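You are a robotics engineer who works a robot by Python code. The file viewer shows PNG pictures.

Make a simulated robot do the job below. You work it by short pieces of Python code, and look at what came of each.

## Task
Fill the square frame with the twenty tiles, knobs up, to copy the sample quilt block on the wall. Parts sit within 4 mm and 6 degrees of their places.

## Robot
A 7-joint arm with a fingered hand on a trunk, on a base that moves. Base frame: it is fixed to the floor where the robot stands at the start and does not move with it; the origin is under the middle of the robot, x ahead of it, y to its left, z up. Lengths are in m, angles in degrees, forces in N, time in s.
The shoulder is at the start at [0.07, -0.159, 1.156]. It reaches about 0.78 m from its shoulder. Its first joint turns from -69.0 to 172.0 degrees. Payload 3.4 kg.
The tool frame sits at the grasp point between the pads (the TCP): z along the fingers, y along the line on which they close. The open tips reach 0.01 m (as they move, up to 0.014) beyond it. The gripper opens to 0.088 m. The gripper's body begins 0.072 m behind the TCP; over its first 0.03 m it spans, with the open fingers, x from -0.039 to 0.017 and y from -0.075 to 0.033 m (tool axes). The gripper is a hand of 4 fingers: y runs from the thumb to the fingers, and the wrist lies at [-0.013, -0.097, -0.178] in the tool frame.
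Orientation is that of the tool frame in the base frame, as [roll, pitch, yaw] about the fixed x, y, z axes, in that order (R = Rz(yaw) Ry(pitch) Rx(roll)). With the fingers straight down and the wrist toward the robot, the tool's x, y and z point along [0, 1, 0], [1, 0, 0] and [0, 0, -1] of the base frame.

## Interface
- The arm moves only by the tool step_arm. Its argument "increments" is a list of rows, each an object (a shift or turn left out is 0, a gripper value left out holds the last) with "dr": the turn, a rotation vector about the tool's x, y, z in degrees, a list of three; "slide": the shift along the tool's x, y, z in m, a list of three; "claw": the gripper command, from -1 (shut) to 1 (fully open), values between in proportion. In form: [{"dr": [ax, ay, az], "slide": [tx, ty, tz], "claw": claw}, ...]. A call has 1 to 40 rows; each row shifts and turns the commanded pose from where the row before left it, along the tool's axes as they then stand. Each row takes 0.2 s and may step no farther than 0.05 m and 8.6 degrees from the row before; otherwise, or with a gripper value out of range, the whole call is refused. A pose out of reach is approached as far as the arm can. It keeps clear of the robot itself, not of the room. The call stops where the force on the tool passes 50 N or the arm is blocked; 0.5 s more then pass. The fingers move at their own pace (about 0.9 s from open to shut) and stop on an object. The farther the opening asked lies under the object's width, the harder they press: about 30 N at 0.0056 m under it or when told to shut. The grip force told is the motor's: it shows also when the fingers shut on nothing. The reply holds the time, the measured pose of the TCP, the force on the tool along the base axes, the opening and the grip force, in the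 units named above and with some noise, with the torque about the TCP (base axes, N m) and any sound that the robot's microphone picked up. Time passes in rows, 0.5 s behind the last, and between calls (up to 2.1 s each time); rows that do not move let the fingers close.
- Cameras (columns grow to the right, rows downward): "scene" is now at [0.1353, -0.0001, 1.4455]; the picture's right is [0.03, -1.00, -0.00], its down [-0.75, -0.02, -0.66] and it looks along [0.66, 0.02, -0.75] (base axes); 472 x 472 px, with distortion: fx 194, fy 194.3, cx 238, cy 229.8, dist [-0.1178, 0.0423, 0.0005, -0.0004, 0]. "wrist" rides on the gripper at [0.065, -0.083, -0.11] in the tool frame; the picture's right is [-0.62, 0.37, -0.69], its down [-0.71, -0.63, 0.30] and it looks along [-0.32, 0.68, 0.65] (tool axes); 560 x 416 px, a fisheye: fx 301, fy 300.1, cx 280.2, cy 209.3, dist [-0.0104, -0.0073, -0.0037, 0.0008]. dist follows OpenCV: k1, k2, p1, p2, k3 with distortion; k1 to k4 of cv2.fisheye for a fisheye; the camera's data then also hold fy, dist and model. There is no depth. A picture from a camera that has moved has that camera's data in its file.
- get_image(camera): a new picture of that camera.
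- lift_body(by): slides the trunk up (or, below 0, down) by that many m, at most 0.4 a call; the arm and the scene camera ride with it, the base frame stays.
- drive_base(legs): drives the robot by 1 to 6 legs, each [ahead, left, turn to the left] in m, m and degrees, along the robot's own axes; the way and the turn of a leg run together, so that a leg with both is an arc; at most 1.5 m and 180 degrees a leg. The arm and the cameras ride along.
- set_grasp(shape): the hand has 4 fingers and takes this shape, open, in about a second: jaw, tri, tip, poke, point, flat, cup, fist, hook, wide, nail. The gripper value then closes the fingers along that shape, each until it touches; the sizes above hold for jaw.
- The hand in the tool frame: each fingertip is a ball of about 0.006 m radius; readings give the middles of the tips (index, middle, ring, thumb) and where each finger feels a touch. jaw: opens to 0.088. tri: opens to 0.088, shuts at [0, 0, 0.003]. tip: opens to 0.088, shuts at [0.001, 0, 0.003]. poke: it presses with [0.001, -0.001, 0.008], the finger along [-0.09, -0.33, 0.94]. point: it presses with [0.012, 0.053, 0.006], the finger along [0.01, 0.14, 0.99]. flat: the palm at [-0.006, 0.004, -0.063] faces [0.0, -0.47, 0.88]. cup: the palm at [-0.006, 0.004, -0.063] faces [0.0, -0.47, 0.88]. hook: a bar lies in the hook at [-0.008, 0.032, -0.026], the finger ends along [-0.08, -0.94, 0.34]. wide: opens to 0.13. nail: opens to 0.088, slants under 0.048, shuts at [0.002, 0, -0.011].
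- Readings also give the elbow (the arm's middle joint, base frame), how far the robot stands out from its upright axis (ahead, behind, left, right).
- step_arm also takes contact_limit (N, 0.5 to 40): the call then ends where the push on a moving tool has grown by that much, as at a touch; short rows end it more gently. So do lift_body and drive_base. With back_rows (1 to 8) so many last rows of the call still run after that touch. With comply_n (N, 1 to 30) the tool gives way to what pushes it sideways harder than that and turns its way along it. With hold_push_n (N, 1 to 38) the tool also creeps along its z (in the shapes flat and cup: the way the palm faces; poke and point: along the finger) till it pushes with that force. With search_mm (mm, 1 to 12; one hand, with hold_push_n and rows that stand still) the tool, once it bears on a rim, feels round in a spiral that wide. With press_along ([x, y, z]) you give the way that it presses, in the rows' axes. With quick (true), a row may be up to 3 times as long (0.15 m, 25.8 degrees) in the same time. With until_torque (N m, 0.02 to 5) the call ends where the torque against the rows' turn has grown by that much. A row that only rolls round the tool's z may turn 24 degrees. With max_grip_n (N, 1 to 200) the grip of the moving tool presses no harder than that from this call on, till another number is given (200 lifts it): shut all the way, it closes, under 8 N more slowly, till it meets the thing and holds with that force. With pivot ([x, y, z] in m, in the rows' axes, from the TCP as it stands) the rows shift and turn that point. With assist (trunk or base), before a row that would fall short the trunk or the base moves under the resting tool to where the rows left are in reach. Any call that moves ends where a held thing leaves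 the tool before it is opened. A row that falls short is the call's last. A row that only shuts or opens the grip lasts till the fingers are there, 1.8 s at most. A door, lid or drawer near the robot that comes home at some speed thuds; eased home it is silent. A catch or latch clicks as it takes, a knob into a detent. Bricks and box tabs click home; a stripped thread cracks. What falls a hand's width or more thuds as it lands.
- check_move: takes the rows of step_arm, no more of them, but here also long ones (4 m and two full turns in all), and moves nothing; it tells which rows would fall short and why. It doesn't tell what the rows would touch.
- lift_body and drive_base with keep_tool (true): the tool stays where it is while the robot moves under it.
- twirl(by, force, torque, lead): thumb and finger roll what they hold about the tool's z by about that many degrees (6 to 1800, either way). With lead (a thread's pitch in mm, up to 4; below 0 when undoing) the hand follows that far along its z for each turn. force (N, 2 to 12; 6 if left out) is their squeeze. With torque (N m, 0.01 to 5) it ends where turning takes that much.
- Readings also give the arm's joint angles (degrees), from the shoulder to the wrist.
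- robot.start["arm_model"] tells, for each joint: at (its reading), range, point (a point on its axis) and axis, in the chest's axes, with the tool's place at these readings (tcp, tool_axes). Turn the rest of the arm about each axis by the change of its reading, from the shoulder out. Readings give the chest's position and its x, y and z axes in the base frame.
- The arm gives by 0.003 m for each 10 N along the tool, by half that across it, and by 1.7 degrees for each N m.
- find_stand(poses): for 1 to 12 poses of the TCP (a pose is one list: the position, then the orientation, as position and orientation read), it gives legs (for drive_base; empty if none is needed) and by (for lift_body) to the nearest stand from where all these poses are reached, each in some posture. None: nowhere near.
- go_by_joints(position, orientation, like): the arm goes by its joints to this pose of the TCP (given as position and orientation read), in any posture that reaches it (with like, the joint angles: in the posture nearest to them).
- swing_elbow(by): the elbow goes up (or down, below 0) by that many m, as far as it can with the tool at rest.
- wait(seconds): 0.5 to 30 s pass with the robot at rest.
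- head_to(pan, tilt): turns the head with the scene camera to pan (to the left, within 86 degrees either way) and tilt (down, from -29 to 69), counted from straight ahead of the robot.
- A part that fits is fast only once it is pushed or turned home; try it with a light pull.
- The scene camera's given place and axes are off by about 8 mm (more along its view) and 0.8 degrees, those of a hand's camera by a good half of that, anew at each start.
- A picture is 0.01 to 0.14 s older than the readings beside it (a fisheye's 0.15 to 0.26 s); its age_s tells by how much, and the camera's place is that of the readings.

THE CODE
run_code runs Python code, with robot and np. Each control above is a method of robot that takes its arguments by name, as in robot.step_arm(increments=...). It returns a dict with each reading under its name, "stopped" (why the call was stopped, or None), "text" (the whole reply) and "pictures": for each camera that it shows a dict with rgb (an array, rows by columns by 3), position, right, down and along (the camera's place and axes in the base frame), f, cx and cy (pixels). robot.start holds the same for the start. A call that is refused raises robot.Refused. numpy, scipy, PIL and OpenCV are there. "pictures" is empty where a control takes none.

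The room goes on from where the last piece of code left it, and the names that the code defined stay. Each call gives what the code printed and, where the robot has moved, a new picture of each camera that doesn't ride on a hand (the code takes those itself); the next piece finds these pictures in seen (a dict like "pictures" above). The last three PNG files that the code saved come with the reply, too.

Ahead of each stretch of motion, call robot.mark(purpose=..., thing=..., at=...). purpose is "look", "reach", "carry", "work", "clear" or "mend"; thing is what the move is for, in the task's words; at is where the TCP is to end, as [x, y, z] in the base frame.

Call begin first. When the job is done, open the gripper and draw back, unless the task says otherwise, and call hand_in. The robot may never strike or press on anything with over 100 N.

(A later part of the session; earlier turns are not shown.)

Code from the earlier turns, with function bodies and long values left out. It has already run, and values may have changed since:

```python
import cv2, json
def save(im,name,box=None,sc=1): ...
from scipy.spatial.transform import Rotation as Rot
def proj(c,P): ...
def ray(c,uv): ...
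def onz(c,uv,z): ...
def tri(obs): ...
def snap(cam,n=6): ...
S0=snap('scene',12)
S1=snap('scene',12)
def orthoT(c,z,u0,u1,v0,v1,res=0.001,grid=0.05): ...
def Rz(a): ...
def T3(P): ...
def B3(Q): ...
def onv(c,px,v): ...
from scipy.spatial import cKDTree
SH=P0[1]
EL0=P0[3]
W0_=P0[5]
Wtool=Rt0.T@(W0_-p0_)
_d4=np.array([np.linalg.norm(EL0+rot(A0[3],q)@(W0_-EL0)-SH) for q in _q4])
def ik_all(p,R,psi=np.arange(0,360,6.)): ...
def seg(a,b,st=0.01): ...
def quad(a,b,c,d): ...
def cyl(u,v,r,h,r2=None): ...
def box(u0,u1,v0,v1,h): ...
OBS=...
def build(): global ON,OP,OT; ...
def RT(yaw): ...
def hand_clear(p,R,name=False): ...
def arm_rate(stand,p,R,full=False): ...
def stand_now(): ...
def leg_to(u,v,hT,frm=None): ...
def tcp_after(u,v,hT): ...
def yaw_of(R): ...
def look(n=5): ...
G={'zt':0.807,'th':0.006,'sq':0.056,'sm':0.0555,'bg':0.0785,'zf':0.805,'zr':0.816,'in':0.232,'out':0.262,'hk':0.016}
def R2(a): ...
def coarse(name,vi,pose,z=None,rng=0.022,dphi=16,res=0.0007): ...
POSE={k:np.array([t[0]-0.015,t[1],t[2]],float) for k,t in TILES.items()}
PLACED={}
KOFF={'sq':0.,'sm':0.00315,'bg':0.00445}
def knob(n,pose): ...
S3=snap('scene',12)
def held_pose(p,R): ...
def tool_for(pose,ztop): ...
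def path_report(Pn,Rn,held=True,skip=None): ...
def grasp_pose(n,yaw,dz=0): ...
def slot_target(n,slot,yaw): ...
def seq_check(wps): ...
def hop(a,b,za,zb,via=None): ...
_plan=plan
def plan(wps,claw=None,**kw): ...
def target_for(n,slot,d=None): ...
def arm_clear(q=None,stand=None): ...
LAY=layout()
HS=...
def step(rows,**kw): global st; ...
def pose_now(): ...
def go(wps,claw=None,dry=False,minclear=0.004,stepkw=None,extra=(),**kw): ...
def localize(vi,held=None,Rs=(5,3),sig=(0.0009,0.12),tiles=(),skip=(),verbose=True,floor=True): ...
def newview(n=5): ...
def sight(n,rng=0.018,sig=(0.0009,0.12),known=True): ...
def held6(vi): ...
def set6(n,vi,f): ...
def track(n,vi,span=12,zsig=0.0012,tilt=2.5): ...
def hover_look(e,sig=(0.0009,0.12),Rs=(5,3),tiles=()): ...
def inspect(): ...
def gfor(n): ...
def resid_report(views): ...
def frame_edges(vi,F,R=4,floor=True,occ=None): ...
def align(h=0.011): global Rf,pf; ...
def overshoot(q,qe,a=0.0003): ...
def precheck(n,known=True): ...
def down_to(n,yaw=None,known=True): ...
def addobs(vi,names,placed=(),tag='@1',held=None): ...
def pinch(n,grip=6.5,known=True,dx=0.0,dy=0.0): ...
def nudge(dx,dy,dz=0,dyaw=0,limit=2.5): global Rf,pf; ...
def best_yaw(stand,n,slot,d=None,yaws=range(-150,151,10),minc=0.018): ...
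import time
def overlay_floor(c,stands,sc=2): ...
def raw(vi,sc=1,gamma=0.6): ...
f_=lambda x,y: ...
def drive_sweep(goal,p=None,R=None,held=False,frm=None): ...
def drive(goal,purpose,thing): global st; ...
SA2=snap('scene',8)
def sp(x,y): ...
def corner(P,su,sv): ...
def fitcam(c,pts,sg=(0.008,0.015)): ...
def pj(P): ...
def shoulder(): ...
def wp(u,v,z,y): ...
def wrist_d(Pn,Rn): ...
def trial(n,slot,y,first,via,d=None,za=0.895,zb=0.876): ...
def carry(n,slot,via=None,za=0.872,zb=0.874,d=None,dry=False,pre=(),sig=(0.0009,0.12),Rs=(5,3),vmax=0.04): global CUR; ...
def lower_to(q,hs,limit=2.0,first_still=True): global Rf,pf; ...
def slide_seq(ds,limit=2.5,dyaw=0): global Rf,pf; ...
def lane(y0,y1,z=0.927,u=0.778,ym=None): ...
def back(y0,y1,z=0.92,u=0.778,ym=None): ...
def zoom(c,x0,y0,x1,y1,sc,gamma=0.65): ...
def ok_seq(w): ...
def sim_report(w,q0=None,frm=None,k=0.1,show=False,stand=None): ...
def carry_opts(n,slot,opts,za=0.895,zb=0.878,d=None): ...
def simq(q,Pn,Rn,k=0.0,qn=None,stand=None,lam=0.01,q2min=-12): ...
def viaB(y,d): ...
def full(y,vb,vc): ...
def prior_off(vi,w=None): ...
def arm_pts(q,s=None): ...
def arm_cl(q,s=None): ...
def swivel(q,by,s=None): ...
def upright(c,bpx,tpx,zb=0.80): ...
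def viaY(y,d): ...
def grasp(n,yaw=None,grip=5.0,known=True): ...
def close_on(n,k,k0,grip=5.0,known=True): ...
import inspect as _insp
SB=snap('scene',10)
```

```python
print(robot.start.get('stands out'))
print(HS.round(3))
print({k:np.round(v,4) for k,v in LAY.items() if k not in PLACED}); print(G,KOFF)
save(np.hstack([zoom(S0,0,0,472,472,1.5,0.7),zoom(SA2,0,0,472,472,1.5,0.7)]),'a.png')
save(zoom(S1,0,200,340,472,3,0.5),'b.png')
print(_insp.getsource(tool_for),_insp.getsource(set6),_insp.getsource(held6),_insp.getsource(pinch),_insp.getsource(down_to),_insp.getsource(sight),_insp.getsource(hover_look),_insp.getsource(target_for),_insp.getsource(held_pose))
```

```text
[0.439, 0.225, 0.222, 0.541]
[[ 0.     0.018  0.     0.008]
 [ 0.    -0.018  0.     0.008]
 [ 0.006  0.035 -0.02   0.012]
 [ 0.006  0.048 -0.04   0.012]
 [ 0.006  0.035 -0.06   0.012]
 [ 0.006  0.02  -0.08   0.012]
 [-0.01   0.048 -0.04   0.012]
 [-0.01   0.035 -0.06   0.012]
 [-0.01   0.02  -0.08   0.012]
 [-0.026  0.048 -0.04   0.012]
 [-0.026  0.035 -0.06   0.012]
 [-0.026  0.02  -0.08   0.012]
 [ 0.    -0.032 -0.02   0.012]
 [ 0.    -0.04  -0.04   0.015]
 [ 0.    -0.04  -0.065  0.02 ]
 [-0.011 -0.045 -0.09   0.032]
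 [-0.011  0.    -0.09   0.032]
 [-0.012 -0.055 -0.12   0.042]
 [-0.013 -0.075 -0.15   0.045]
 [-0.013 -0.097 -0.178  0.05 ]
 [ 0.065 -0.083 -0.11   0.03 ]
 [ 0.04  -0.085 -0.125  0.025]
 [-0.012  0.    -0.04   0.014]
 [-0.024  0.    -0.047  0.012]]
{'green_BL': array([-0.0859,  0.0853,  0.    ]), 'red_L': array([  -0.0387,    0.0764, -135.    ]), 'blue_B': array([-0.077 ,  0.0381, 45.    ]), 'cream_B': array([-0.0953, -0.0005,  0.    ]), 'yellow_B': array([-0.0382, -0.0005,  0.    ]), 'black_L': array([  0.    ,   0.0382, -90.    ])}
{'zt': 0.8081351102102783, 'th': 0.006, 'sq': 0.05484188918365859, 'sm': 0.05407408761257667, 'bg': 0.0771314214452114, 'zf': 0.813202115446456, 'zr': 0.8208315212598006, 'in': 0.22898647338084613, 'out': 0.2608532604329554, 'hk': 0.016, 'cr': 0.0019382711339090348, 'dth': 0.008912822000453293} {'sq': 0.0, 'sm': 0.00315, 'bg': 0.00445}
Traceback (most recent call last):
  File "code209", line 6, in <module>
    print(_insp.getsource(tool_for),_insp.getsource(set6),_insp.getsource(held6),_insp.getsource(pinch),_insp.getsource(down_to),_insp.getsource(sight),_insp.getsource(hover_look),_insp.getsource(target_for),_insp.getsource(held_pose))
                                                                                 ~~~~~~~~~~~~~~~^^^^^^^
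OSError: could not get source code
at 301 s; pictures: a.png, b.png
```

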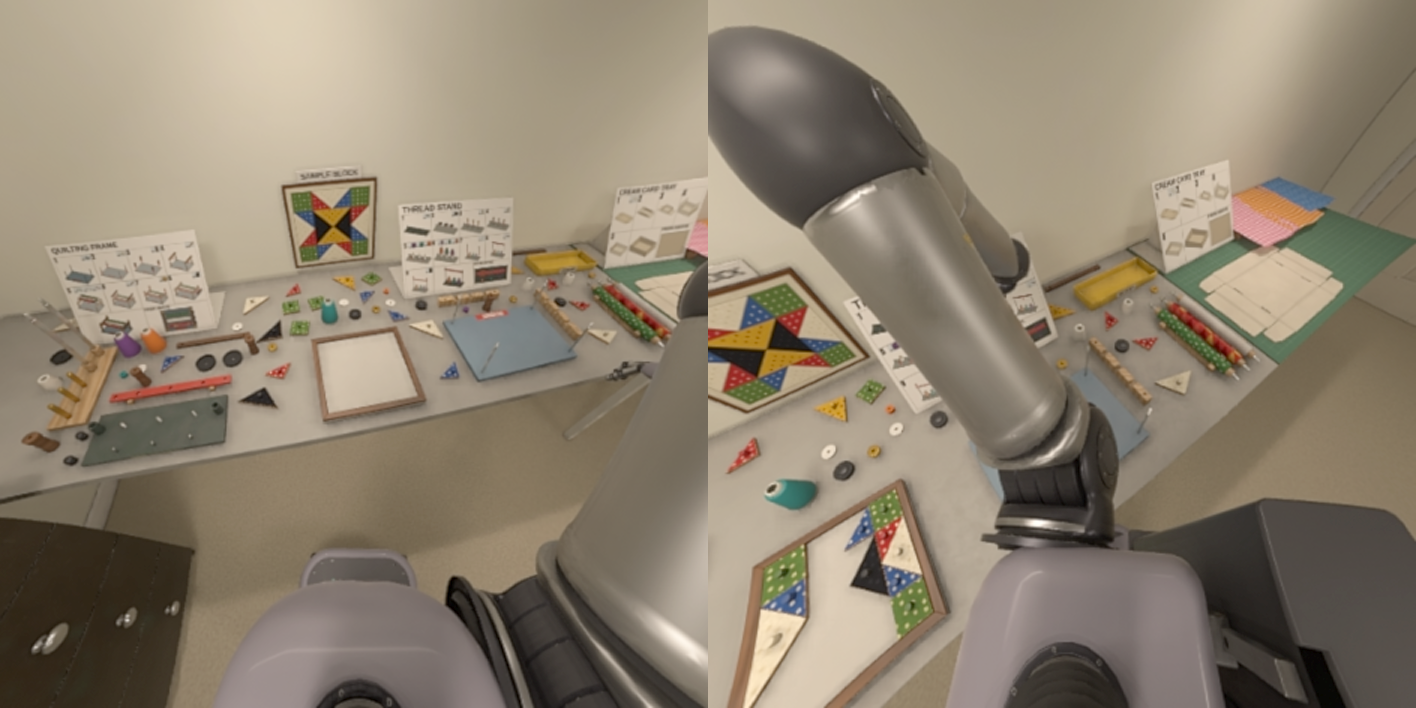

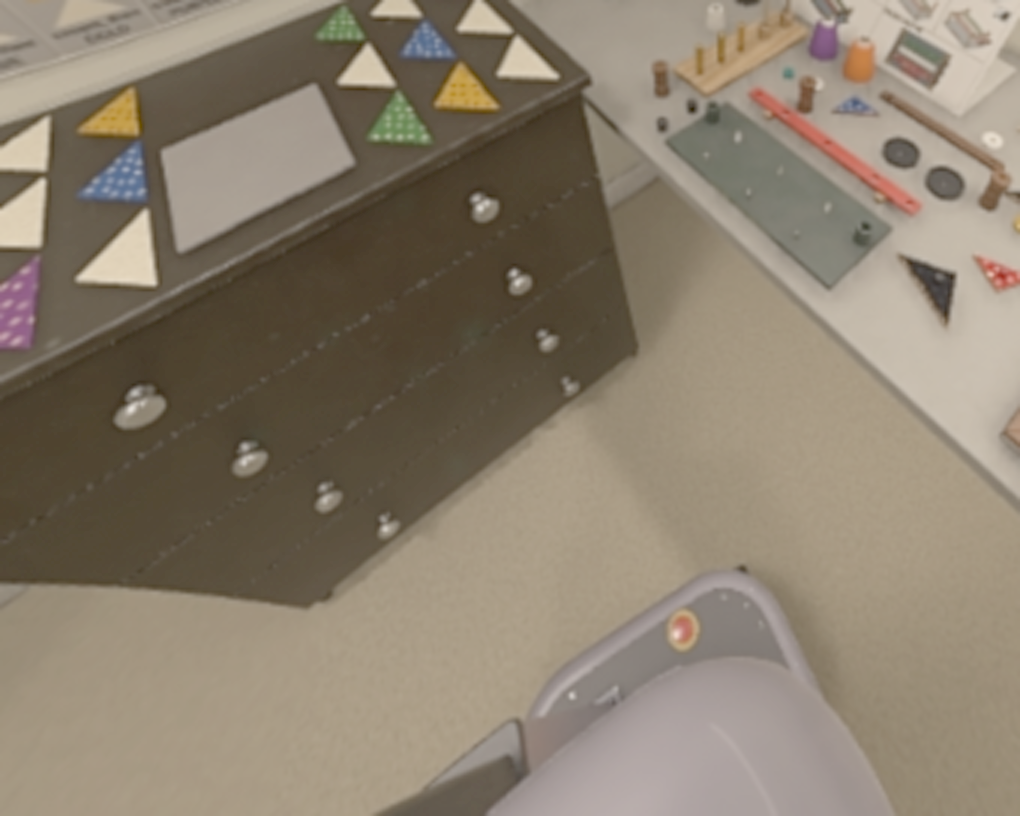

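```python
def orthoB(c,z,x0,x1,y0,y1,res=0.002):
    xs=np.arange(x1,x0,-res);ys=np.arange(y1,y0,-res);X,Y=np.meshgrid(xs,ys,indexing='ij');P=np.stack([X,Y,np.full_like(X,z)],-1)
    uv=proj(c,P).astype(np.float32);im=cv2.remap(c['rgb'],uv[...,0],uv[...,1],cv2.INTER_CUBIC);im=(255*(im/255.)**0.6).astype(np.uint8)
    for x in np.arange(-0.3,0.6,0.1):
        r=int(round((x1-x)/res));cv2.line(im,(0,r),(im.shape[1],r),(255,255,0),1) if 0<=r<im.shape[0] else None;cv2.putText(im,'%.1f'%x,(2,r-2),0,0.4,(255,255,0),1)
    for y in np.arange(-0.4,0.5,0.1):
        q=int(round((y1-y)/res));cv2.line(im,(q,0),(q,im.shape[0]),(255,255,0),1);cv2.putText(im,'%.1f'%y,(q+2,12),0,0.4,(255,255,0),1)
    return im
save(np.vstack([np.hstack([orthoB(c,z,-0.15,0.4,-0.35,0.35,0.0015) for c in (S0,S1)]) for z in (0.15,0.3,0.45)]),'a.png')
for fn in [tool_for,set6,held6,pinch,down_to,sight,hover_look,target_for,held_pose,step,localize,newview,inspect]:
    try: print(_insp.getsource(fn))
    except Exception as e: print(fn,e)
```

```text
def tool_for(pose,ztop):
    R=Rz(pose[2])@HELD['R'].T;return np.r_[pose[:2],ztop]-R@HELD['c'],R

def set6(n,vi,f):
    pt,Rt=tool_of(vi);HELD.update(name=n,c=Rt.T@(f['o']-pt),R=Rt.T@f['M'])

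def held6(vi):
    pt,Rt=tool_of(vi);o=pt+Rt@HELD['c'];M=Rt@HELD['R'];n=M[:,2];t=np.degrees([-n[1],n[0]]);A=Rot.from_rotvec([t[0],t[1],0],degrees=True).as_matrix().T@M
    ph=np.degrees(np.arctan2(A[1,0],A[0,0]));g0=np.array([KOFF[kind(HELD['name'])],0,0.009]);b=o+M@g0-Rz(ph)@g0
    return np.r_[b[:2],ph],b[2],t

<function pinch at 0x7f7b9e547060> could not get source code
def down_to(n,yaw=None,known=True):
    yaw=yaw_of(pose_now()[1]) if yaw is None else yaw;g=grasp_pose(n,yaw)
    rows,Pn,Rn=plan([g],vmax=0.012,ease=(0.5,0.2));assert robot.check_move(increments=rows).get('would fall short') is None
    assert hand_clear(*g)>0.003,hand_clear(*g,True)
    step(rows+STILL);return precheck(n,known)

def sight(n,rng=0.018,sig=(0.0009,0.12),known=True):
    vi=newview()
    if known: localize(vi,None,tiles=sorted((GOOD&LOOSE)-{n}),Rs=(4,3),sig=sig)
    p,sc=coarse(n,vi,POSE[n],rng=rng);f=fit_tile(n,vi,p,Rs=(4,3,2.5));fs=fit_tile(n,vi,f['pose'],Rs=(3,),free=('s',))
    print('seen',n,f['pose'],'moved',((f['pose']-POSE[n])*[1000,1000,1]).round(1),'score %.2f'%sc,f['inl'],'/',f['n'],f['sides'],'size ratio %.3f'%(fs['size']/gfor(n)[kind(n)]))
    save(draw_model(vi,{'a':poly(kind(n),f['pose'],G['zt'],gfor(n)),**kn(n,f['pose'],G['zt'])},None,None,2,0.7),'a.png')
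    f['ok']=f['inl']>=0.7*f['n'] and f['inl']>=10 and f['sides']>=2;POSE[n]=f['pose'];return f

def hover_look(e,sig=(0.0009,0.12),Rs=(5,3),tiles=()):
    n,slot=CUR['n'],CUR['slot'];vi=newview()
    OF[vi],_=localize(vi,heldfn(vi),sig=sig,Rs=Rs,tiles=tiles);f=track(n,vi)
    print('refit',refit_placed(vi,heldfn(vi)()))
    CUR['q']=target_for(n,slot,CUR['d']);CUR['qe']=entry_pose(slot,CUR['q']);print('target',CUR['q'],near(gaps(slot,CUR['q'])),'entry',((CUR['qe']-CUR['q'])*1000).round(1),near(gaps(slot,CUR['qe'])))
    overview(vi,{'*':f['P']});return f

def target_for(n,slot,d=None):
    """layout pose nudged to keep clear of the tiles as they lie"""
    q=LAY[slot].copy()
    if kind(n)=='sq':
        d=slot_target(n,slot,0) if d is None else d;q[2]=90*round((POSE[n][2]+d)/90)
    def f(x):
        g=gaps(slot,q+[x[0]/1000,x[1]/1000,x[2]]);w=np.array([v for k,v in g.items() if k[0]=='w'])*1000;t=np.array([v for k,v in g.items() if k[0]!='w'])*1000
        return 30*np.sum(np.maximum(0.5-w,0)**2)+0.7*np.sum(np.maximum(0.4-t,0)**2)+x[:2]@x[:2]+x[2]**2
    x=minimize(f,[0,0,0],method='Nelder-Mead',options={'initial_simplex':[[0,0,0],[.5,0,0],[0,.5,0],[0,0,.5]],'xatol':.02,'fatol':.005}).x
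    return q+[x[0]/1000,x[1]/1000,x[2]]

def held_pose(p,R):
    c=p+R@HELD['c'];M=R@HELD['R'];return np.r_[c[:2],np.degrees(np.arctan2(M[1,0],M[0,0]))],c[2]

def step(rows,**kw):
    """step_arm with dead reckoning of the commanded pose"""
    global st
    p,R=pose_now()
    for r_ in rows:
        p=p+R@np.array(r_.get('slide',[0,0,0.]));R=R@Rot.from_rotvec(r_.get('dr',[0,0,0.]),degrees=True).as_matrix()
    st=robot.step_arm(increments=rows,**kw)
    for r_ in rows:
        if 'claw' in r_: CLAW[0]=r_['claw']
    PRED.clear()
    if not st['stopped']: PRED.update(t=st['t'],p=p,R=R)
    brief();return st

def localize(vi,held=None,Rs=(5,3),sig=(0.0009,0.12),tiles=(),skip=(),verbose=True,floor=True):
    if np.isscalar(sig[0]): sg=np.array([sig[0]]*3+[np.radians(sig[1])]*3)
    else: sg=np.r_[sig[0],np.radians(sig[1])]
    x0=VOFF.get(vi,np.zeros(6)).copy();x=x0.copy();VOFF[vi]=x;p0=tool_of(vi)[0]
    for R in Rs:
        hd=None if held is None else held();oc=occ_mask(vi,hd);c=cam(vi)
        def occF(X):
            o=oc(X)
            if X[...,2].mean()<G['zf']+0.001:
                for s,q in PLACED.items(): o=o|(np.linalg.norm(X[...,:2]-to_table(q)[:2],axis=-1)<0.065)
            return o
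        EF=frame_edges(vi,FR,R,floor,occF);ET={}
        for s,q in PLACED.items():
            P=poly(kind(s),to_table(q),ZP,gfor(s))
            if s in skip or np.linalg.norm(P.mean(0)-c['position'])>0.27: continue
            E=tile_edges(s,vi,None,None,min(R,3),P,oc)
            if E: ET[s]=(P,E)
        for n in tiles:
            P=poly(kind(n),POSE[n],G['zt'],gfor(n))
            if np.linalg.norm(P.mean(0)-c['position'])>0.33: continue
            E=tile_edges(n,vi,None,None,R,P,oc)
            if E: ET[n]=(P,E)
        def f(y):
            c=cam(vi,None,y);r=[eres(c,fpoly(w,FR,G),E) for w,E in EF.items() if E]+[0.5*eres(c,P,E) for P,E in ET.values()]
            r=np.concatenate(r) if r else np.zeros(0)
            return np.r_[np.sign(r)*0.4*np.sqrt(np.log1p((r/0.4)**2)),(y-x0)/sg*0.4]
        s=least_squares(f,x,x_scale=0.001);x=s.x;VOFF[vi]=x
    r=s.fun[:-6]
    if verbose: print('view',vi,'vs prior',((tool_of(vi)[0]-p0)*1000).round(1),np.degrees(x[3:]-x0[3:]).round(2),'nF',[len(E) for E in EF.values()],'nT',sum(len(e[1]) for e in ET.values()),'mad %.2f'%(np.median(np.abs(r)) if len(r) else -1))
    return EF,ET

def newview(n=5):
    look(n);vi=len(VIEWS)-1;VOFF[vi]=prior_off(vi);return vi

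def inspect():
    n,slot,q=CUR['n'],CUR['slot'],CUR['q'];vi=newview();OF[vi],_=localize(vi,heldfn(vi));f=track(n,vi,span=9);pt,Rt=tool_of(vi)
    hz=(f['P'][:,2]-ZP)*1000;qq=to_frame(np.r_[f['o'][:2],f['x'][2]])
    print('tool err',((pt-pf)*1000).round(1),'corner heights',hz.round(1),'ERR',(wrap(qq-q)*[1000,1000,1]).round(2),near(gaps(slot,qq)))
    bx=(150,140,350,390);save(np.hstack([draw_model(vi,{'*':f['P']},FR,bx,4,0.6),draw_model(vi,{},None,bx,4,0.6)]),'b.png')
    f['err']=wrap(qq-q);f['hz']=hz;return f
at 301 s; pictures: a.png
```

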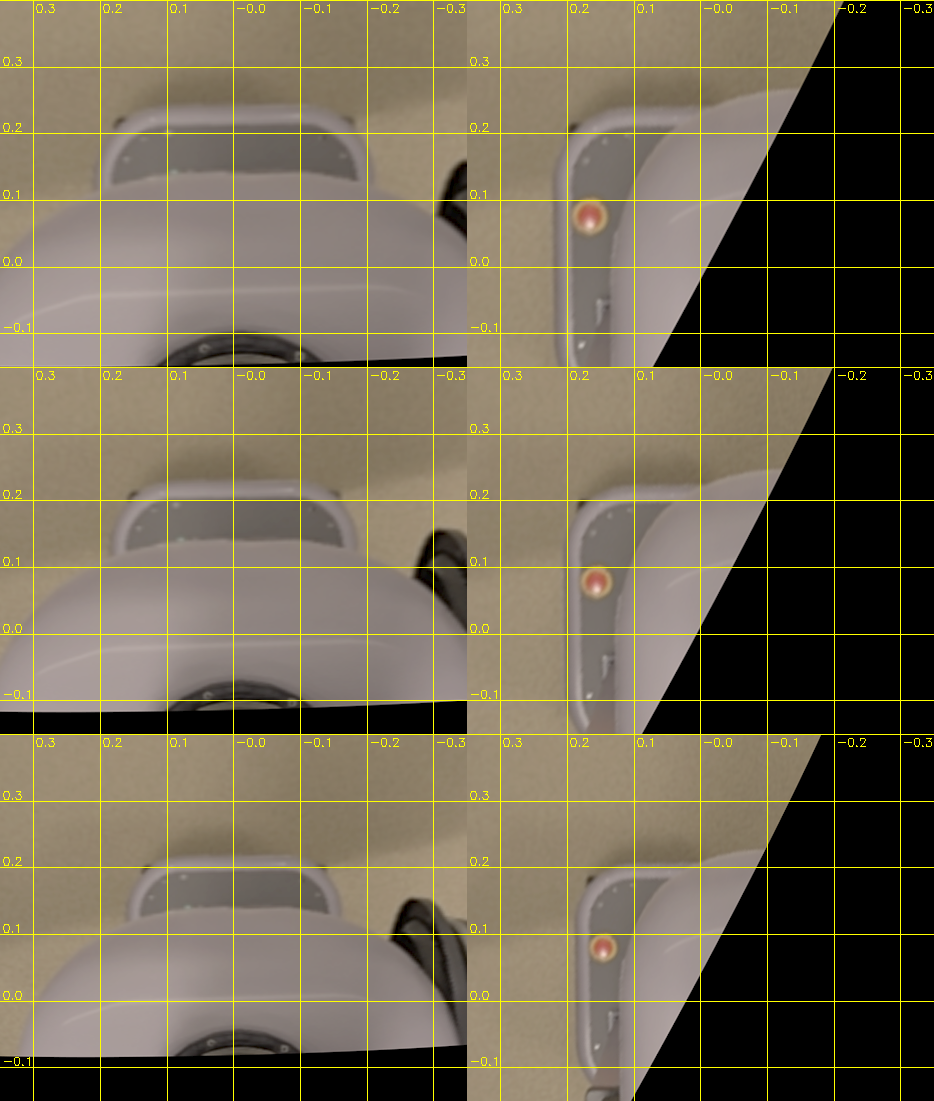

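```python
def gridzoom(c,x0,y0,x1,y1,sc,g=0.55,stp=10):
    im=zoom(c,x0,y0,x1,y1,sc,g).copy()
    for x in range((x0//stp+1)*stp,x1,stp):
        q=int((x-x0+0.5)*sc);cv2.line(im,(q,0),(q,6),(255,255,0),1);cv2.putText(im,str(x),(q-12,18),0,0.35,(255,255,0),1)
    for y in range((y0//stp+1)*stp,y1,stp):
        r=int((y-y0+0.5)*sc);cv2.line(im,(0,r),(6,r),(255,255,0),1);cv2.putText(im,str(y),(8,r+4),0,0.35,(255,255,0),1)
    return im
save(gridzoom(SB,0,140,160,380,4),'a.png');save(gridzoom(S0,0,320,160,472,5),'b.png');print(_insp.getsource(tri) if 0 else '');
import inspect as _i
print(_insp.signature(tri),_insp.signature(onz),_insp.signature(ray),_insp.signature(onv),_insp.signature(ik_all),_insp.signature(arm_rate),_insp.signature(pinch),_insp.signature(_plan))
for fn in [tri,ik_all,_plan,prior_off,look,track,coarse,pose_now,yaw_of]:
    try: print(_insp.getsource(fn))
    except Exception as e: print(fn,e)
```

```text
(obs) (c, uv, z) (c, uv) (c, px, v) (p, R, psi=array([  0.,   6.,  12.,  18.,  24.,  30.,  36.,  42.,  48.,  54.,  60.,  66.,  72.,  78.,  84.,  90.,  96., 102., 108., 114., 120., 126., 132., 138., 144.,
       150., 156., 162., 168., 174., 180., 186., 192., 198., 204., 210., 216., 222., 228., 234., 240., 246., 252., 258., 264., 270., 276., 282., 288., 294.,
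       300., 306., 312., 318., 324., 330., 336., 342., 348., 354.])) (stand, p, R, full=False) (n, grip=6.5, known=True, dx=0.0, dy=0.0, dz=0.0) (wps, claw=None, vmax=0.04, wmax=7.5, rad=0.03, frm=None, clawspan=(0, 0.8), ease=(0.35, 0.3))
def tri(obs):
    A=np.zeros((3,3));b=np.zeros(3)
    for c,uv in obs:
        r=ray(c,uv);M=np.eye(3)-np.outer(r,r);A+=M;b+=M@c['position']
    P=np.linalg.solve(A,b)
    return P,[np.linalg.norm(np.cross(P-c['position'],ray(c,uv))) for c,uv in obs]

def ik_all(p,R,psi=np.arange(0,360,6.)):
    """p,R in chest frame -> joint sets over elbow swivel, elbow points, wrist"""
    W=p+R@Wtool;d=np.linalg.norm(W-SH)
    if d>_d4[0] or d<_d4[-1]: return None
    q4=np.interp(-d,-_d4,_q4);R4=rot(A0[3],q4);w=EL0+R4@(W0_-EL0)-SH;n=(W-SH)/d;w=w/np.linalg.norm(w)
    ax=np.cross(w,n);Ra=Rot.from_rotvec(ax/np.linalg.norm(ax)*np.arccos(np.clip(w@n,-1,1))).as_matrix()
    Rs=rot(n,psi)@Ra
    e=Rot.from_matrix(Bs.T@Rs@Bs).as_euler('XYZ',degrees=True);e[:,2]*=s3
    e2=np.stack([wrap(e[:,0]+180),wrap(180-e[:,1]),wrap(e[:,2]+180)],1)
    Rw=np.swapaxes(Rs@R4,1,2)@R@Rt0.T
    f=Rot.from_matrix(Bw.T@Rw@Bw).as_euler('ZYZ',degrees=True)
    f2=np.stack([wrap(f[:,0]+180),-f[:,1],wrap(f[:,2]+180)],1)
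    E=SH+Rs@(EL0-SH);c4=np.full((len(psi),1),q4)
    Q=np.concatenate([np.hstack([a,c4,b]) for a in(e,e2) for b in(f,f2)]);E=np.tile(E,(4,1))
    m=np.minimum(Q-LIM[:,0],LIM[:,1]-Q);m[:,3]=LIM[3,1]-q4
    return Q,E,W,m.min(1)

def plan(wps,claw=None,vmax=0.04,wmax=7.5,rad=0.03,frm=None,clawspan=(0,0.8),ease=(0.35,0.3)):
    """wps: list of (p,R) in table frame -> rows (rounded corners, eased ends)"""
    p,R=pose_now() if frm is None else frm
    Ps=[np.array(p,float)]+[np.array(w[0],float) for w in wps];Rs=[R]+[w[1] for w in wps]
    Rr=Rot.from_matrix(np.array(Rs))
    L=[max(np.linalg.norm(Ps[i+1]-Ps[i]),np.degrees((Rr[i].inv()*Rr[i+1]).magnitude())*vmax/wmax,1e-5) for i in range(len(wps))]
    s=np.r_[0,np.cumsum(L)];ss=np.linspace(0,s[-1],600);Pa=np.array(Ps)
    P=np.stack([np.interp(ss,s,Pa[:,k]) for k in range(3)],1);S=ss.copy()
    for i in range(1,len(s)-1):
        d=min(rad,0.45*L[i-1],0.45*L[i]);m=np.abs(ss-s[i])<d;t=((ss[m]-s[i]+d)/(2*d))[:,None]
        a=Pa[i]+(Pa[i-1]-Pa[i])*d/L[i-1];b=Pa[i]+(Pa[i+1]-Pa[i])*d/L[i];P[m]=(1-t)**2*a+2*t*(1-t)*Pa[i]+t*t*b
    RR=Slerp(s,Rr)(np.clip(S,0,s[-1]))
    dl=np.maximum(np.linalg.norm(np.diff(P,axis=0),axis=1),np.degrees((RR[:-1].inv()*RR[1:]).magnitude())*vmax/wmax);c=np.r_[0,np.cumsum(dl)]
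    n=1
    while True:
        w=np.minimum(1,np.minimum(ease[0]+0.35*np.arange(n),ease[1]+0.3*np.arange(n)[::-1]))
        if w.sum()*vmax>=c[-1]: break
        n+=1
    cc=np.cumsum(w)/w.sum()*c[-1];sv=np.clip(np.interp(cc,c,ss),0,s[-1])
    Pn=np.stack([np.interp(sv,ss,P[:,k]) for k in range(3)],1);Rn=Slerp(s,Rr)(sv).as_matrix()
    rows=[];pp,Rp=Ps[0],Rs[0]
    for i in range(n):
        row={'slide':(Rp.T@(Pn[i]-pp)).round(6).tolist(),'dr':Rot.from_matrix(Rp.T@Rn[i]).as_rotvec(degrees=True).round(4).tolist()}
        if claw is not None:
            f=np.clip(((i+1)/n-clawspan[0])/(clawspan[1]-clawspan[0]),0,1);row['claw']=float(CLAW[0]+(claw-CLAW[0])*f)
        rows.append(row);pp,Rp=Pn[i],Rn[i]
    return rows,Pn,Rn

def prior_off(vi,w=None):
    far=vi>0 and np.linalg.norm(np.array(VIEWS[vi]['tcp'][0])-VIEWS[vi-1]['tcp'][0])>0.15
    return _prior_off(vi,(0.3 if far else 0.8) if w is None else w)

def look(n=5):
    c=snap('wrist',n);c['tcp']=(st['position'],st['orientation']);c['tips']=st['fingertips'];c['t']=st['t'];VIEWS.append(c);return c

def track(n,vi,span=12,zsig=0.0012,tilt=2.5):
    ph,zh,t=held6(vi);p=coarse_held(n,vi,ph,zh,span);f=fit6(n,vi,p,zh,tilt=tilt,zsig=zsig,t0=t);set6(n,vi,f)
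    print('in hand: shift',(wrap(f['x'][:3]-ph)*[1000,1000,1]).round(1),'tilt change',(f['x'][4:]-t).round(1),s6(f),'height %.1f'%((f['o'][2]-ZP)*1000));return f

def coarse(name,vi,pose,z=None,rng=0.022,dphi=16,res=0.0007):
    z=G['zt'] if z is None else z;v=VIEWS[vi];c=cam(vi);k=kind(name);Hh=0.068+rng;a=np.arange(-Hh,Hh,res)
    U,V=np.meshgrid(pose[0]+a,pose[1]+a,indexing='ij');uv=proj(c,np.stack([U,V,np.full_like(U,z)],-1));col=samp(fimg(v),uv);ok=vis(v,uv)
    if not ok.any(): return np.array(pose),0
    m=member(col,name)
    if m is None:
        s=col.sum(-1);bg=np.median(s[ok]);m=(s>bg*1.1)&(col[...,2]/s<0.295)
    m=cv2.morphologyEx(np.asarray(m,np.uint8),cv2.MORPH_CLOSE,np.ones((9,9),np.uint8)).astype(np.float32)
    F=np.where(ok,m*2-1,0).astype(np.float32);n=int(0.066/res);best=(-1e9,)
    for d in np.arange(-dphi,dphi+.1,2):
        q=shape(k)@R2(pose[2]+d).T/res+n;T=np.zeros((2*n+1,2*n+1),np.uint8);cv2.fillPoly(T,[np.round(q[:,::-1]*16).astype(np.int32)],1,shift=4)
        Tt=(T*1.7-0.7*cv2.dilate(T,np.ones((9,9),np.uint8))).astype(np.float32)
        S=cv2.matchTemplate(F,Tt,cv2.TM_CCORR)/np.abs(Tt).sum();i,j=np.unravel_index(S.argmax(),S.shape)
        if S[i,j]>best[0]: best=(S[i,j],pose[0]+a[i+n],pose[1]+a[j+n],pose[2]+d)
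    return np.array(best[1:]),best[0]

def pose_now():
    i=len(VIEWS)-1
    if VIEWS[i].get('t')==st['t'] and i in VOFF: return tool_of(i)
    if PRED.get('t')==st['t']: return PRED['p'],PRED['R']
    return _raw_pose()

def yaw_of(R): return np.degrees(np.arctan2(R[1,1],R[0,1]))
at 301 s; pictures: a.png, b.png
```

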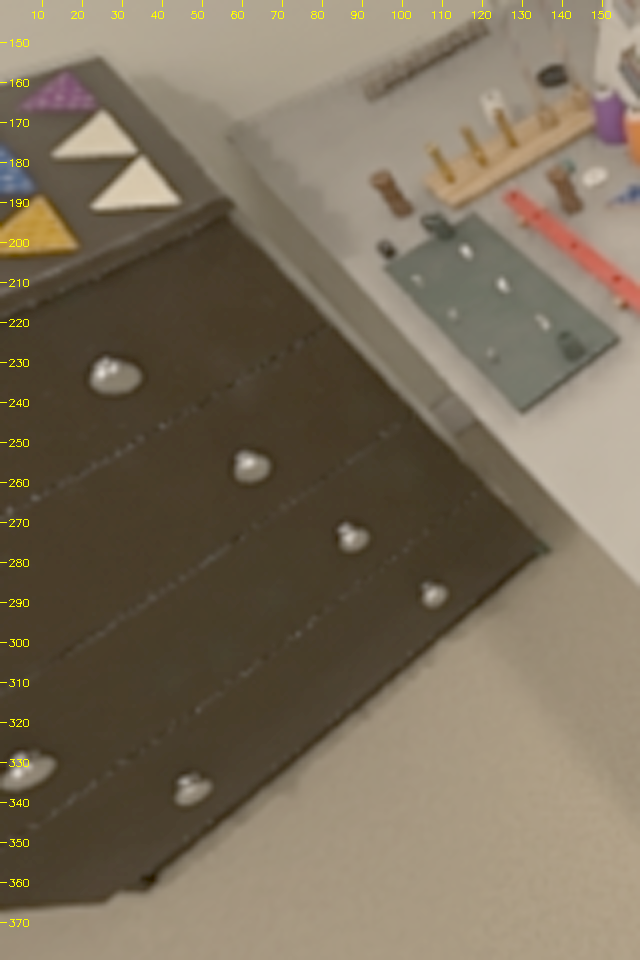

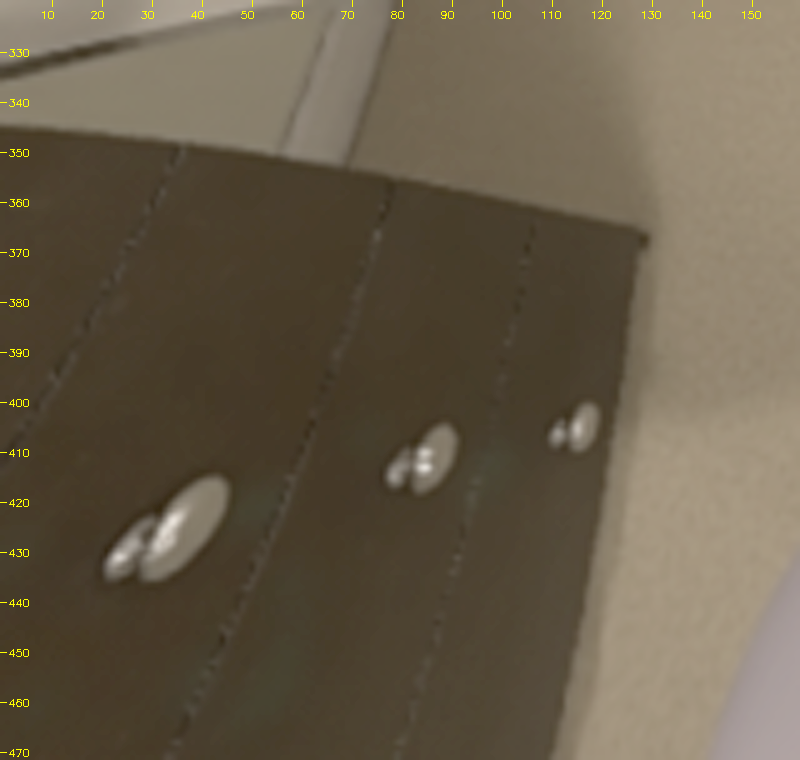

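```python
def z2p(x,y,x0,y0,sc): return ((x+0.5)/sc+x0-0.5,(y+0.5)/sc+y0-0.5)
def T_(obs):
    P,r=tri(obs);return T3(P).round(3),np.round(r,3)
print('knob1',T_([(SB,(28.5,233.5)),(S1,z2p(484,208,0,200,3))]))
print('knob2',T_([(SB,(62.5,256)),(S1,z2p(519,282,0,200,3))]))
print('knob3',T_([(SB,(87.8,274)),(S1,z2p(548,341,0,200,3)),(S0,(86.3,411))]))
print('knob4',T_([(SB,(107.8,288)),(S1,z2p(571,387,0,200,3)),(S0,(116.3,405))]))
print('knobL4',T_([(SB,(47.5,337)),(S1,z2p(389,527,0,200,3))]))
print('top corner',T_([(SB,(57.5,189.5)),(S1,z2p(592,77,0,200,3))]))
print('foot',T_([(SB,(136,277)),(S1,z2p(637,353,0,200,3)),(S0,(129,367))]))
print('rod1',T_([(SB,z2p(366,205,60,100,6)),(S1,z2p(398,402,190,110,6)),(S3,z2p(108,547,0,170,6))]))
print('rod2',T_([(SB,z2p(429,182,60,100,6)),(S1,z2p(452,377,190,110,6)),(S3,z2p(167,440,0,170,6))]))
print('board TL',T_([(SB,z2p(583,45,60,100,6)),(S1,z2p(556,258,190,110,6)),(S3,z2p(149,125,0,170,6))]))
print('board BL',T3(onz(S3,z2p(395,588,0,170,6),0.80)).round(3))
print('rod feet',T_([(SB,z2p(462,412,60,100,6)),(S1,z2p(390,598,190,110,6)),(S3,z2p(435,710,0,170,6))]),T_([(SB,z2p(512,380,60,100,6)),(S1,z2p(432,575,190,110,6)),(S3,z2p(455,618,0,170,6))]))
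print('black',T_([(SB,z2p(470,352,60,100,6)),(S1,z2p(355,530,190,110,6)),(S3,z2p(283,655,0,170,6))]))
print('tile tip',T_([(S1,z2p(400,459,190,110,6)),(S3,z2p(215,506,0,170,6))]), T3(onz(S1,z2p(400,459,190,110,6),0.808)).round(3),T3(onz(S3,z2p(215,503,0,170,6),0.808)).round(3))
print('corner',T_([(SB,z2p(520,197,60,100,6)),(S1,z2p(328,370,190,110,6))]))
save(np.hstack([orthoT(c,0.808,0.75,1.1,0.6,0.95,0.0008) for c in (S0,S1,S3)]),'a.png')
```

```text
knob1 (array([0.18 , 0.608, 0.824]), array([0.003, 0.003]))
knob2 (array([0.182, 0.61 , 0.626]), array([0.003, 0.003]))
knob3 (array([0.185, 0.593, 0.425]), array([0.002, 0.009, 0.01 ]))
knob4 (array([0.186, 0.59 , 0.206]), array([0.002, 0.01 , 0.011]))
knobL4 (array([-0.214,  0.604,  0.188]), array([0.003, 0.003]))
top corner (array([0.378, 0.616, 0.936]), array([0.004, 0.004]))
foot (array([0.363, 0.623, 0.049]), array([0.002, 0.01 , 0.011]))
rod1 (array([0.742, 0.633, 1.028]), array([0.002, 0.007, 0.009]))
rod2 (array([0.797, 0.627, 1.032]), array([0.002, 0.007, 0.007]))
board TL (array([1.004, 0.689, 1.065]), array([0.001, 0.008, 0.008]))
board BL [0.861 0.695 0.8  ]
rod feet (array([0.743, 0.63 , 0.833]), array([0.002, 0.008, 0.008])) (array([0.8  , 0.63 , 0.835]), array([0.001, 0.007, 0.009]))
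black (array([0.817, 0.75 , 0.815]), array([0.001, 0.009, 0.009]))
tile tip (array([0.938, 0.813, 0.828]), array([0.003, 0.003])) [0.967 0.842 0.808] [0.958 0.831 0.808]
corner (array([1.078, 1.081, 0.792]), array([0.004, 0.004]))
at 301 s; pictures: a.png
```

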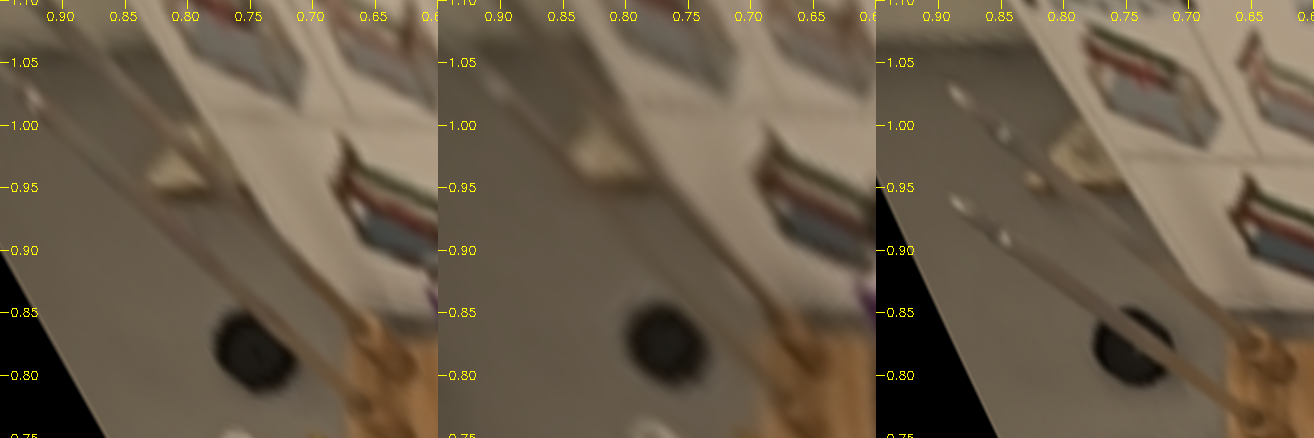

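```python
print(_d4[0],_d4[-1],Wtool,np.linalg.norm(EL0-SH),np.linalg.norm(W0_-EL0))
POSE['cream3']=np.array([0.969,0.777,0.])
OBS['rodsL']=np.vstack([seg(np.array([0.741,0.633,0.80]),np.array([0.741,0.633,1.033]),0.004),seg(np.array([0.797,0.629,0.80]),np.array([0.797,0.629,1.035]),0.004)])
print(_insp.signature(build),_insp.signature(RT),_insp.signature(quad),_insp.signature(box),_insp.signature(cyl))
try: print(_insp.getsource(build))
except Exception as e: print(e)
print(len(OP),type(ON),ON[:2],RT(0))
def reb():
    global OP,ON,OT
    OP=np.vstack(list(OBS.values()));ON=sum([[k]*len(v) for k,v in OBS.items()],[]);OT=cKDTree(OP)
reb();print(len(OP))
def RL(yaw,al=0,be=0):
    """fingers down at yaw, leaned about the closing line by al (+: wrist to the tool's -x side), then about the level x by be (+: wrist back)"""
    return RT(yaw)@Rot.from_euler('x',-be,degrees=True).as_matrix()@Rot.from_euler('y',al,degrees=True).as_matrix()
print(RL(0,30)@Wtool,RL(0,0,15)@Wtool,RL(0)@Wtool)
```

```text
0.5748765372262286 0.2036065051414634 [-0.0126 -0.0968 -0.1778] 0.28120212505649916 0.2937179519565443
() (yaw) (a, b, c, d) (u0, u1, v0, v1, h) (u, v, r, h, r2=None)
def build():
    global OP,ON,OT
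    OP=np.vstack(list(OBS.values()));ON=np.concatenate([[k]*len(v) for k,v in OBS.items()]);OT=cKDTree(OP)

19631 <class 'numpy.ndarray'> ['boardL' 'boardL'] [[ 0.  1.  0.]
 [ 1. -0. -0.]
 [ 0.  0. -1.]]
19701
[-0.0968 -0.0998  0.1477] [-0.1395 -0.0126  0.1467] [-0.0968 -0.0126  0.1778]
at 301 s; pictures: none, as the robot has not moved
```

```python
build()
a_=np.radians(np.arange(0,91,10));cor=np.c_[0.16+0.08*np.cos(a_),0.145+0.08*np.sin(a_)]
BP=np.vstack([cor*[1,1],(cor*[-1,1])[::-1],cor*[-1,-1],(cor*[1,-1])[::-1]]);BP=np.vstack([seg(np.r_[a,0],np.r_[b,0],0.01) for a,b in zip(BP,np.roll(BP,-1,0))])[:,:2]
wh=np.array([[sx*0.165+0.06*np.cos(t),sy*0.145+0.06*np.sin(t)] for sx in(1,-1) for sy in(1,-1) for t in np.radians(np.arange(0,360,15))]);BP=np.vstack([BP,wh])
DR=np.vstack([seg(np.array([-0.4,0.62,0]),np.array([0.378,0.616,0]),0.005),seg(np.array([0.378,0.616,0]),np.array([0.378,1.0,0]),0.005),[[0.185+0.02*np.cos(t),0.598+0.018*np.sin(t),0] for t in np.radians(np.arange(0,360,15))]])[:,:2];DT=cKDTree(DR)
COL=np.array([[-0.043,0.12],[-0.043,-0.12],[-0.25,0.12],[-0.25,-0.12]])
def base_cl(u,v,h):
    P=BP@R2(h).T+[u,v];ins=((P[:,1]>0.618)&(P[:,0]<0.378)).any()
    return (-1 if ins else DT.query(P)[0].min()),0.41-((COL@R2(h).T)[:,0].max()+u)
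KN=np.r_[knob('cream3',POSE['cream3']),G['zt']+0.010]
STD={}
for h in range(50,111,5):
    u=base_cl(0,0,h)[1]-0.022;v=0.2
    while base_cl(u,v+0.002,h)[0]>0.025: v+=0.002
    sh=np.array([u,v])+R2(h)@SH[:2];d=KN[:2]-sh;nrm=np.array([-d[1],d[0]])/np.linalg.norm(d)
    STD[h]=(u,v);print(h,round(u,3),round(v,3),sh.round(3),np.linalg.norm(d).round(3),'rod1 side',((np.array([0.741,0.633])-sh)@nrm).round(3))
KC=np.array([-0.0005,-0.0008,0.0022])
def lean_pose(R,kn_=None,dz=0):
    return (KN if kn_ is None else kn_)+[0,0,dz]-R@KC,R
def rate2(s,p,R,psi=np.arange(0,360,12.),mm=6):
    Rb=Rz(s[2]);o=np.array([s[0],s[1],s[3]]);r=ik_all(Rb.T@(p-o),Rb.T@R,psi)
    if r is None: return None
    Q,E,W,m=r;ok=np.where(m>=mm)[0]
    if not len(ok): return None
    W=Rb@W+o;S=Rb@SH+o;t=np.linspace(0,1,25)[:,None];best=None
    for i in ok:
        e=Rb@E[i]+o;c=min(OT.query(e+(W-e)*t)[0].min()-0.048,OT.query(S+(e-S)*t)[0].min()-0.06)
        if best is None or c>best[0]: best=(c,m[i],Q[i],e,np.linalg.norm(W-S))
    return best
res=[];t0=time.time()
for h in (85,90,95):
  for z in (1.06,1.11,1.156,1.2):
    s=(*STD[h],h,z);S=np.array([s[0],s[1],z])+Rz(h)@SH
    for al in range(-60,61,10):
      for be in (0,8,16,24):
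        for yw in range(-90,121,10):
            p,R=lean_pose(RL(yw,al,be));d=np.linalg.norm(p+R@Wtool-S)
            if d>0.562: continue
            hc=hand_clear(p,R)
            if hc<0.012: continue
            r=rate2(s,p,R)
            if r and r[0]>0.0: res.append((round(min(r[0],hc),3),h,z,yw,al,be,round(r[0],3),round(hc,3),round(r[1]),round(d,3),r[2].round().tolist()))
print(time.time()-t0,len(res))
for be in (0,8,16,24):
    for al in range(-60,61,10):
        r=[x for x in res if x[4]==al and x[5]==be]
        if r: print(max(r))
```

```text
50 0.324 0.294 [0.489 0.246] 0.719 rod1 side 0.074
55 0.314 0.296 [0.483 0.263] 0.711 rod1 side 0.069
60 0.306 0.288 [0.476 0.27 ] 0.71 rod1 side 0.065
65 0.297 0.278 [0.469 0.275] 0.712 rod1 side 0.062
70 0.29 0.276 [0.461 0.288] 0.708 rod1 side 0.056
75 0.283 0.282 [0.453 0.309] 0.7 rod1 side 0.048
80 0.277 0.294 [0.444 0.335] 0.69 rod1 side 0.038
85 0.272 0.306 [0.435 0.362] 0.68 rod1 side 0.028
90 0.268 0.314 [0.425 0.384] 0.675 rod1 side 0.018
95 0.247 0.318 [0.397 0.401] 0.688 rod1 side 0.006
100 0.226 0.318 [0.369 0.414] 0.705 rod1 side -0.004
105 0.207 0.31 [0.341 0.418] 0.727 rod1 side -0.01
110 0.19 0.298 [0.313 0.417] 0.752 rod1 side -0.015
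10.372764348983765 158
(np.float64(0.042), 95, 1.06, 60, -60, 0, np.float64(0.042), np.float64(0.045), 56, np.float64(0.561), [78.0, 33.0, -66.0, 37.0, 19.0, -13.0, -3.0])
(np.float64(0.03), 90, 1.06, 60, -50, 0, np.float64(0.03), np.float64(0.038), 32, np.float64(0.552), [80.0, 23.0, -76.0, 44.0, -111.0, 19.0, 140.0])
(np.float64(0.013), 90, 1.06, 60, -40, 0, np.float64(0.013), np.float64(0.029), 43, np.float64(0.555), [81.0, 27.0, -79.0, 42.0, -92.0, 27.0, 129.0])
(np.float64(0.023), 90, 1.06, -50, 40, 0, np.float64(0.028), np.float64(0.023), 23, np.float64(0.561), [81.0, 26.0, -74.0, 37.0, -141.0, 40.0, -63.0])
(np.float64(0.018), 95, 1.06, -50, 50, 0, np.float64(0.037), np.float64(0.018), 17, np.float64(0.555), [78.0, 32.0, -70.0, 42.0, -147.0, 27.0, -53.0])
(np.float64(0.019), 90, 1.06, -60, 60, 0, np.float64(0.035), np.float64(0.019), 40, np.float64(0.559), [90.0, 33.0, -28.0, 38.0, 124.0, 43.0, 5.0])
(np.float64(0.036), 95, 1.06, 60, -60, 8, np.float64(0.036), np.float64(0.037), 57, np.float64(0.552), [86.0, 34.0, -50.0, 44.0, 107.0, 13.0, -105.0])
(np.float64(0.039), 90, 1.06, 50, -50, 8, np.float64(0.039), np.float64(0.047), 46, np.float64(0.559), [75.0, 23.0, -81.0, 39.0, 45.0, -22.0, 1.0])
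(np.float64(0.026), 90, 1.06, 50, -40, 8, np.float64(0.026), np.float64(0.034), 14, np.float64(0.553), [80.0, 24.0, -77.0, 43.0, -113.0, 21.0, 158.0])
(np.float64(0.008), 90, 1.06, 50, -30, 8, np.float64(0.008), np.float64(0.021), 33, np.float64(0.552), [80.0, 26.0, -81.0, 44.0, -85.0, 28.0, 139.0])
(np.float64(0.009), 90, 1.06, -20, 20, 8, np.float64(0.009), np.float64(0.015), 47, np.float64(0.559), [81.0, 28.0, -79.0, 39.0, -117.0, 36.0, -117.0])
(np.float64(0.014), 95, 1.06, -30, 30, 8, np.float64(0.02), np.float64(0.014), 37, np.float64(0.56), [80.0, 36.0, -73.0, 38.0, -127.0, 30.0, -99.0])
(np.float64(0.017), 95, 1.06, -40, 40, 8, np.float64(0.033), np.float64(0.017), 22, np.float64(0.555), [79.0, 33.0, -71.0, 41.0, -142.0, 26.0, -74.0])
(np.float64(0.019), 95, 1.06, -50, 50, 8, np.float64(0.041), np.float64(0.019), 10, np.float64(0.559), [86.0, 36.0, -48.0, 39.0, 154.0, 30.0, -24.0])
(np.float64(0.017), 95, 1.06, -50, 60, 8, np.float64(0.021), np.float64(0.017), 68, np.float64(0.551), [94.0, 45.0, -21.0, 45.0, 91.0, 38.0, 16.0])
(np.float64(0.028), 90, 1.06, 50, -60, 16, np.float64(0.028), np.float64(0.043), 60, np.float64(0.561), [90.0, 37.0, -15.0, 36.0, 84.0, 40.0, -109.0])
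(np.float64(0.039), 95, 1.06, 50, -50, 16, np.float64(0.041), np.float64(0.039), 14, np.float64(0.557), [82.0, 33.0, -58.0, 40.0, 150.0, 13.0, -124.0])
(np.float64(0.038), 90, 1.06, 40, -40, 16, np.float64(0.038), np.float64(0.044), 9, np.float64(0.558), [75.0, 23.0, -82.0, 39.0, -137.0, 24.0, -163.0])
(np.float64(0.024), 95, 1.06, 40, -30, 16, np.float64(0.024), np.float64(0.027), 58, np.float64(0.558), [80.0, 35.0, -73.0, 39.0, 65.0, -18.0, -9.0])
(np.float64(0.018), 90, 1.06, 30, -20, 16, np.float64(0.018), np.float64(0.025), 48, np.float64(0.554), [80.0, 25.0, -79.0, 43.0, 70.0, -25.0, 2.0])
(np.float64(0.012), 90, 1.06, 20, -10, 16, np.float64(0.012), np.float64(0.021), 50, np.float64(0.555), [81.0, 27.0, -80.0, 42.0, 72.0, -28.0, 12.0])
(np.float64(0.009), 90, 1.06, 10, 0, 16, np.float64(0.009), np.float64(0.014), 12, np.float64(0.553), [80.0, 26.0, -81.0, 44.0, -103.0, 29.0, -160.0])
(np.float64(0.019), 90, 1.06, -10, 10, 16, np.float64(0.019), np.float64(0.024), 34, np.float64(0.559), [81.0, 27.0, -77.0, 38.0, -130.0, 33.0, -120.0])
(np.float64(0.02), 90, 1.06, -20, 20, 16, np.float64(0.025), np.float64(0.02), 34, np.float64(0.553), [80.0, 24.0, -77.0, 43.0, -130.0, 30.0, -107.0])
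(np.float64(0.021), 95, 1.06, -30, 30, 16, np.float64(0.033), np.float64(0.021), 34, np.float64(0.557), [75.0, 32.0, -79.0, 40.0, -130.0, 29.0, -92.0])
(np.float64(0.023), 95, 1.06, -40, 40, 16, np.float64(0.042), np.float64(0.023), 49, np.float64(0.557), [78.0, 32.0, -68.0, 40.0, 14.0, -27.0, 123.0])
(np.float64(0.021), 90, 1.06, -50, 50, 16, np.float64(0.032), np.float64(0.021), 47, np.float64(0.557), [90.0, 33.0, -28.0, 40.0, 117.0, 43.0, -9.0])
(np.float64(0.01), 90, 1.06, -50, 60, 16, np.float64(0.01), np.float64(0.018), 63, np.float64(0.55), [93.0, 40.0, -9.0, 45.0, 78.0, 51.0, 14.0])
(np.float64(0.013), 90, 1.06, 50, -60, 24, np.float64(0.013), np.float64(0.029), 63, np.float64(0.559), [90.0, 45.0, 8.0, 39.0, 55.0, 52.0, -98.0])
(np.float64(0.03), 90, 1.06, 50, -50, 24, np.float64(0.03), np.float64(0.033), 53, np.float64(0.543), [94.0, 30.0, -35.0, 50.0, 81.0, 29.0, -76.0])
(np.float64(0.037), 95, 1.06, 40, -40, 24, np.float64(0.041), np.float64(0.037), 14, np.float64(0.557), [82.0, 33.0, -58.0, 40.0, 150.0, 15.0, -110.0])
(np.float64(0.039), 90, 1.06, 30, -30, 24, np.float64(0.039), np.float64(0.039), 45, np.float64(0.555), [79.0, 22.0, -73.0, 42.0, 20.0, -20.0, 44.0])
(np.float64(0.035), 90, 1.06, 20, -20, 24, np.float64(0.035), np.float64(0.037), 12, np.float64(0.558), [80.0, 24.0, -73.0, 40.0, -152.0, 24.0, -133.0])
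(np.float64(0.032), 90, 1.06, 10, -10, 24, np.float64(0.032), np.float64(0.034), 17, np.float64(0.558), [80.0, 25.0, -74.0, 39.0, -147.0, 27.0, -128.0])
(np.float64(0.03), 90, 1.06, 0, 0, 24, np.float64(0.031), np.float64(0.03), 20, np.float64(0.556), [80.0, 24.0, -75.0, 41.0, -144.0, 27.0, -119.0])
(np.float64(0.027), 95, 1.06, -10, 10, 24, np.float64(0.032), np.float64(0.027), 29, np.float64(0.561), [75.0, 34.0, -78.0, 36.0, -135.0, 28.0, -111.0])
(np.float64(0.025), 95, 1.06, -20, 20, 24, np.float64(0.037), np.float64(0.025), 24, np.float64(0.558), [74.0, 32.0, -78.0, 39.0, -140.0, 27.0, -96.0])
(np.float64(0.026), 95, 1.06, -30, 30, 24, np.float64(0.042), np.float64(0.026), 55, np.float64(0.558), [78.0, 32.0, -67.0, 40.0, 9.0, -25.0, 114.0])
(np.float64(0.025), 95, 1.06, -40, 40, 24, np.float64(0.034), np.float64(0.025), 54, np.float64(0.561), [90.0, 43.0, -26.0, 37.0, 110.0, 40.0, -22.0])
(np.float64(0.014), 95, 1.06, -40, 50, 24, np.float64(0.015), np.float64(0.014), 70, np.float64(0.549), [95.0, 50.0, -11.0, 46.0, 71.0, 45.0, 3.0])
at 301 s; pictures: none, as the robot has not moved
```

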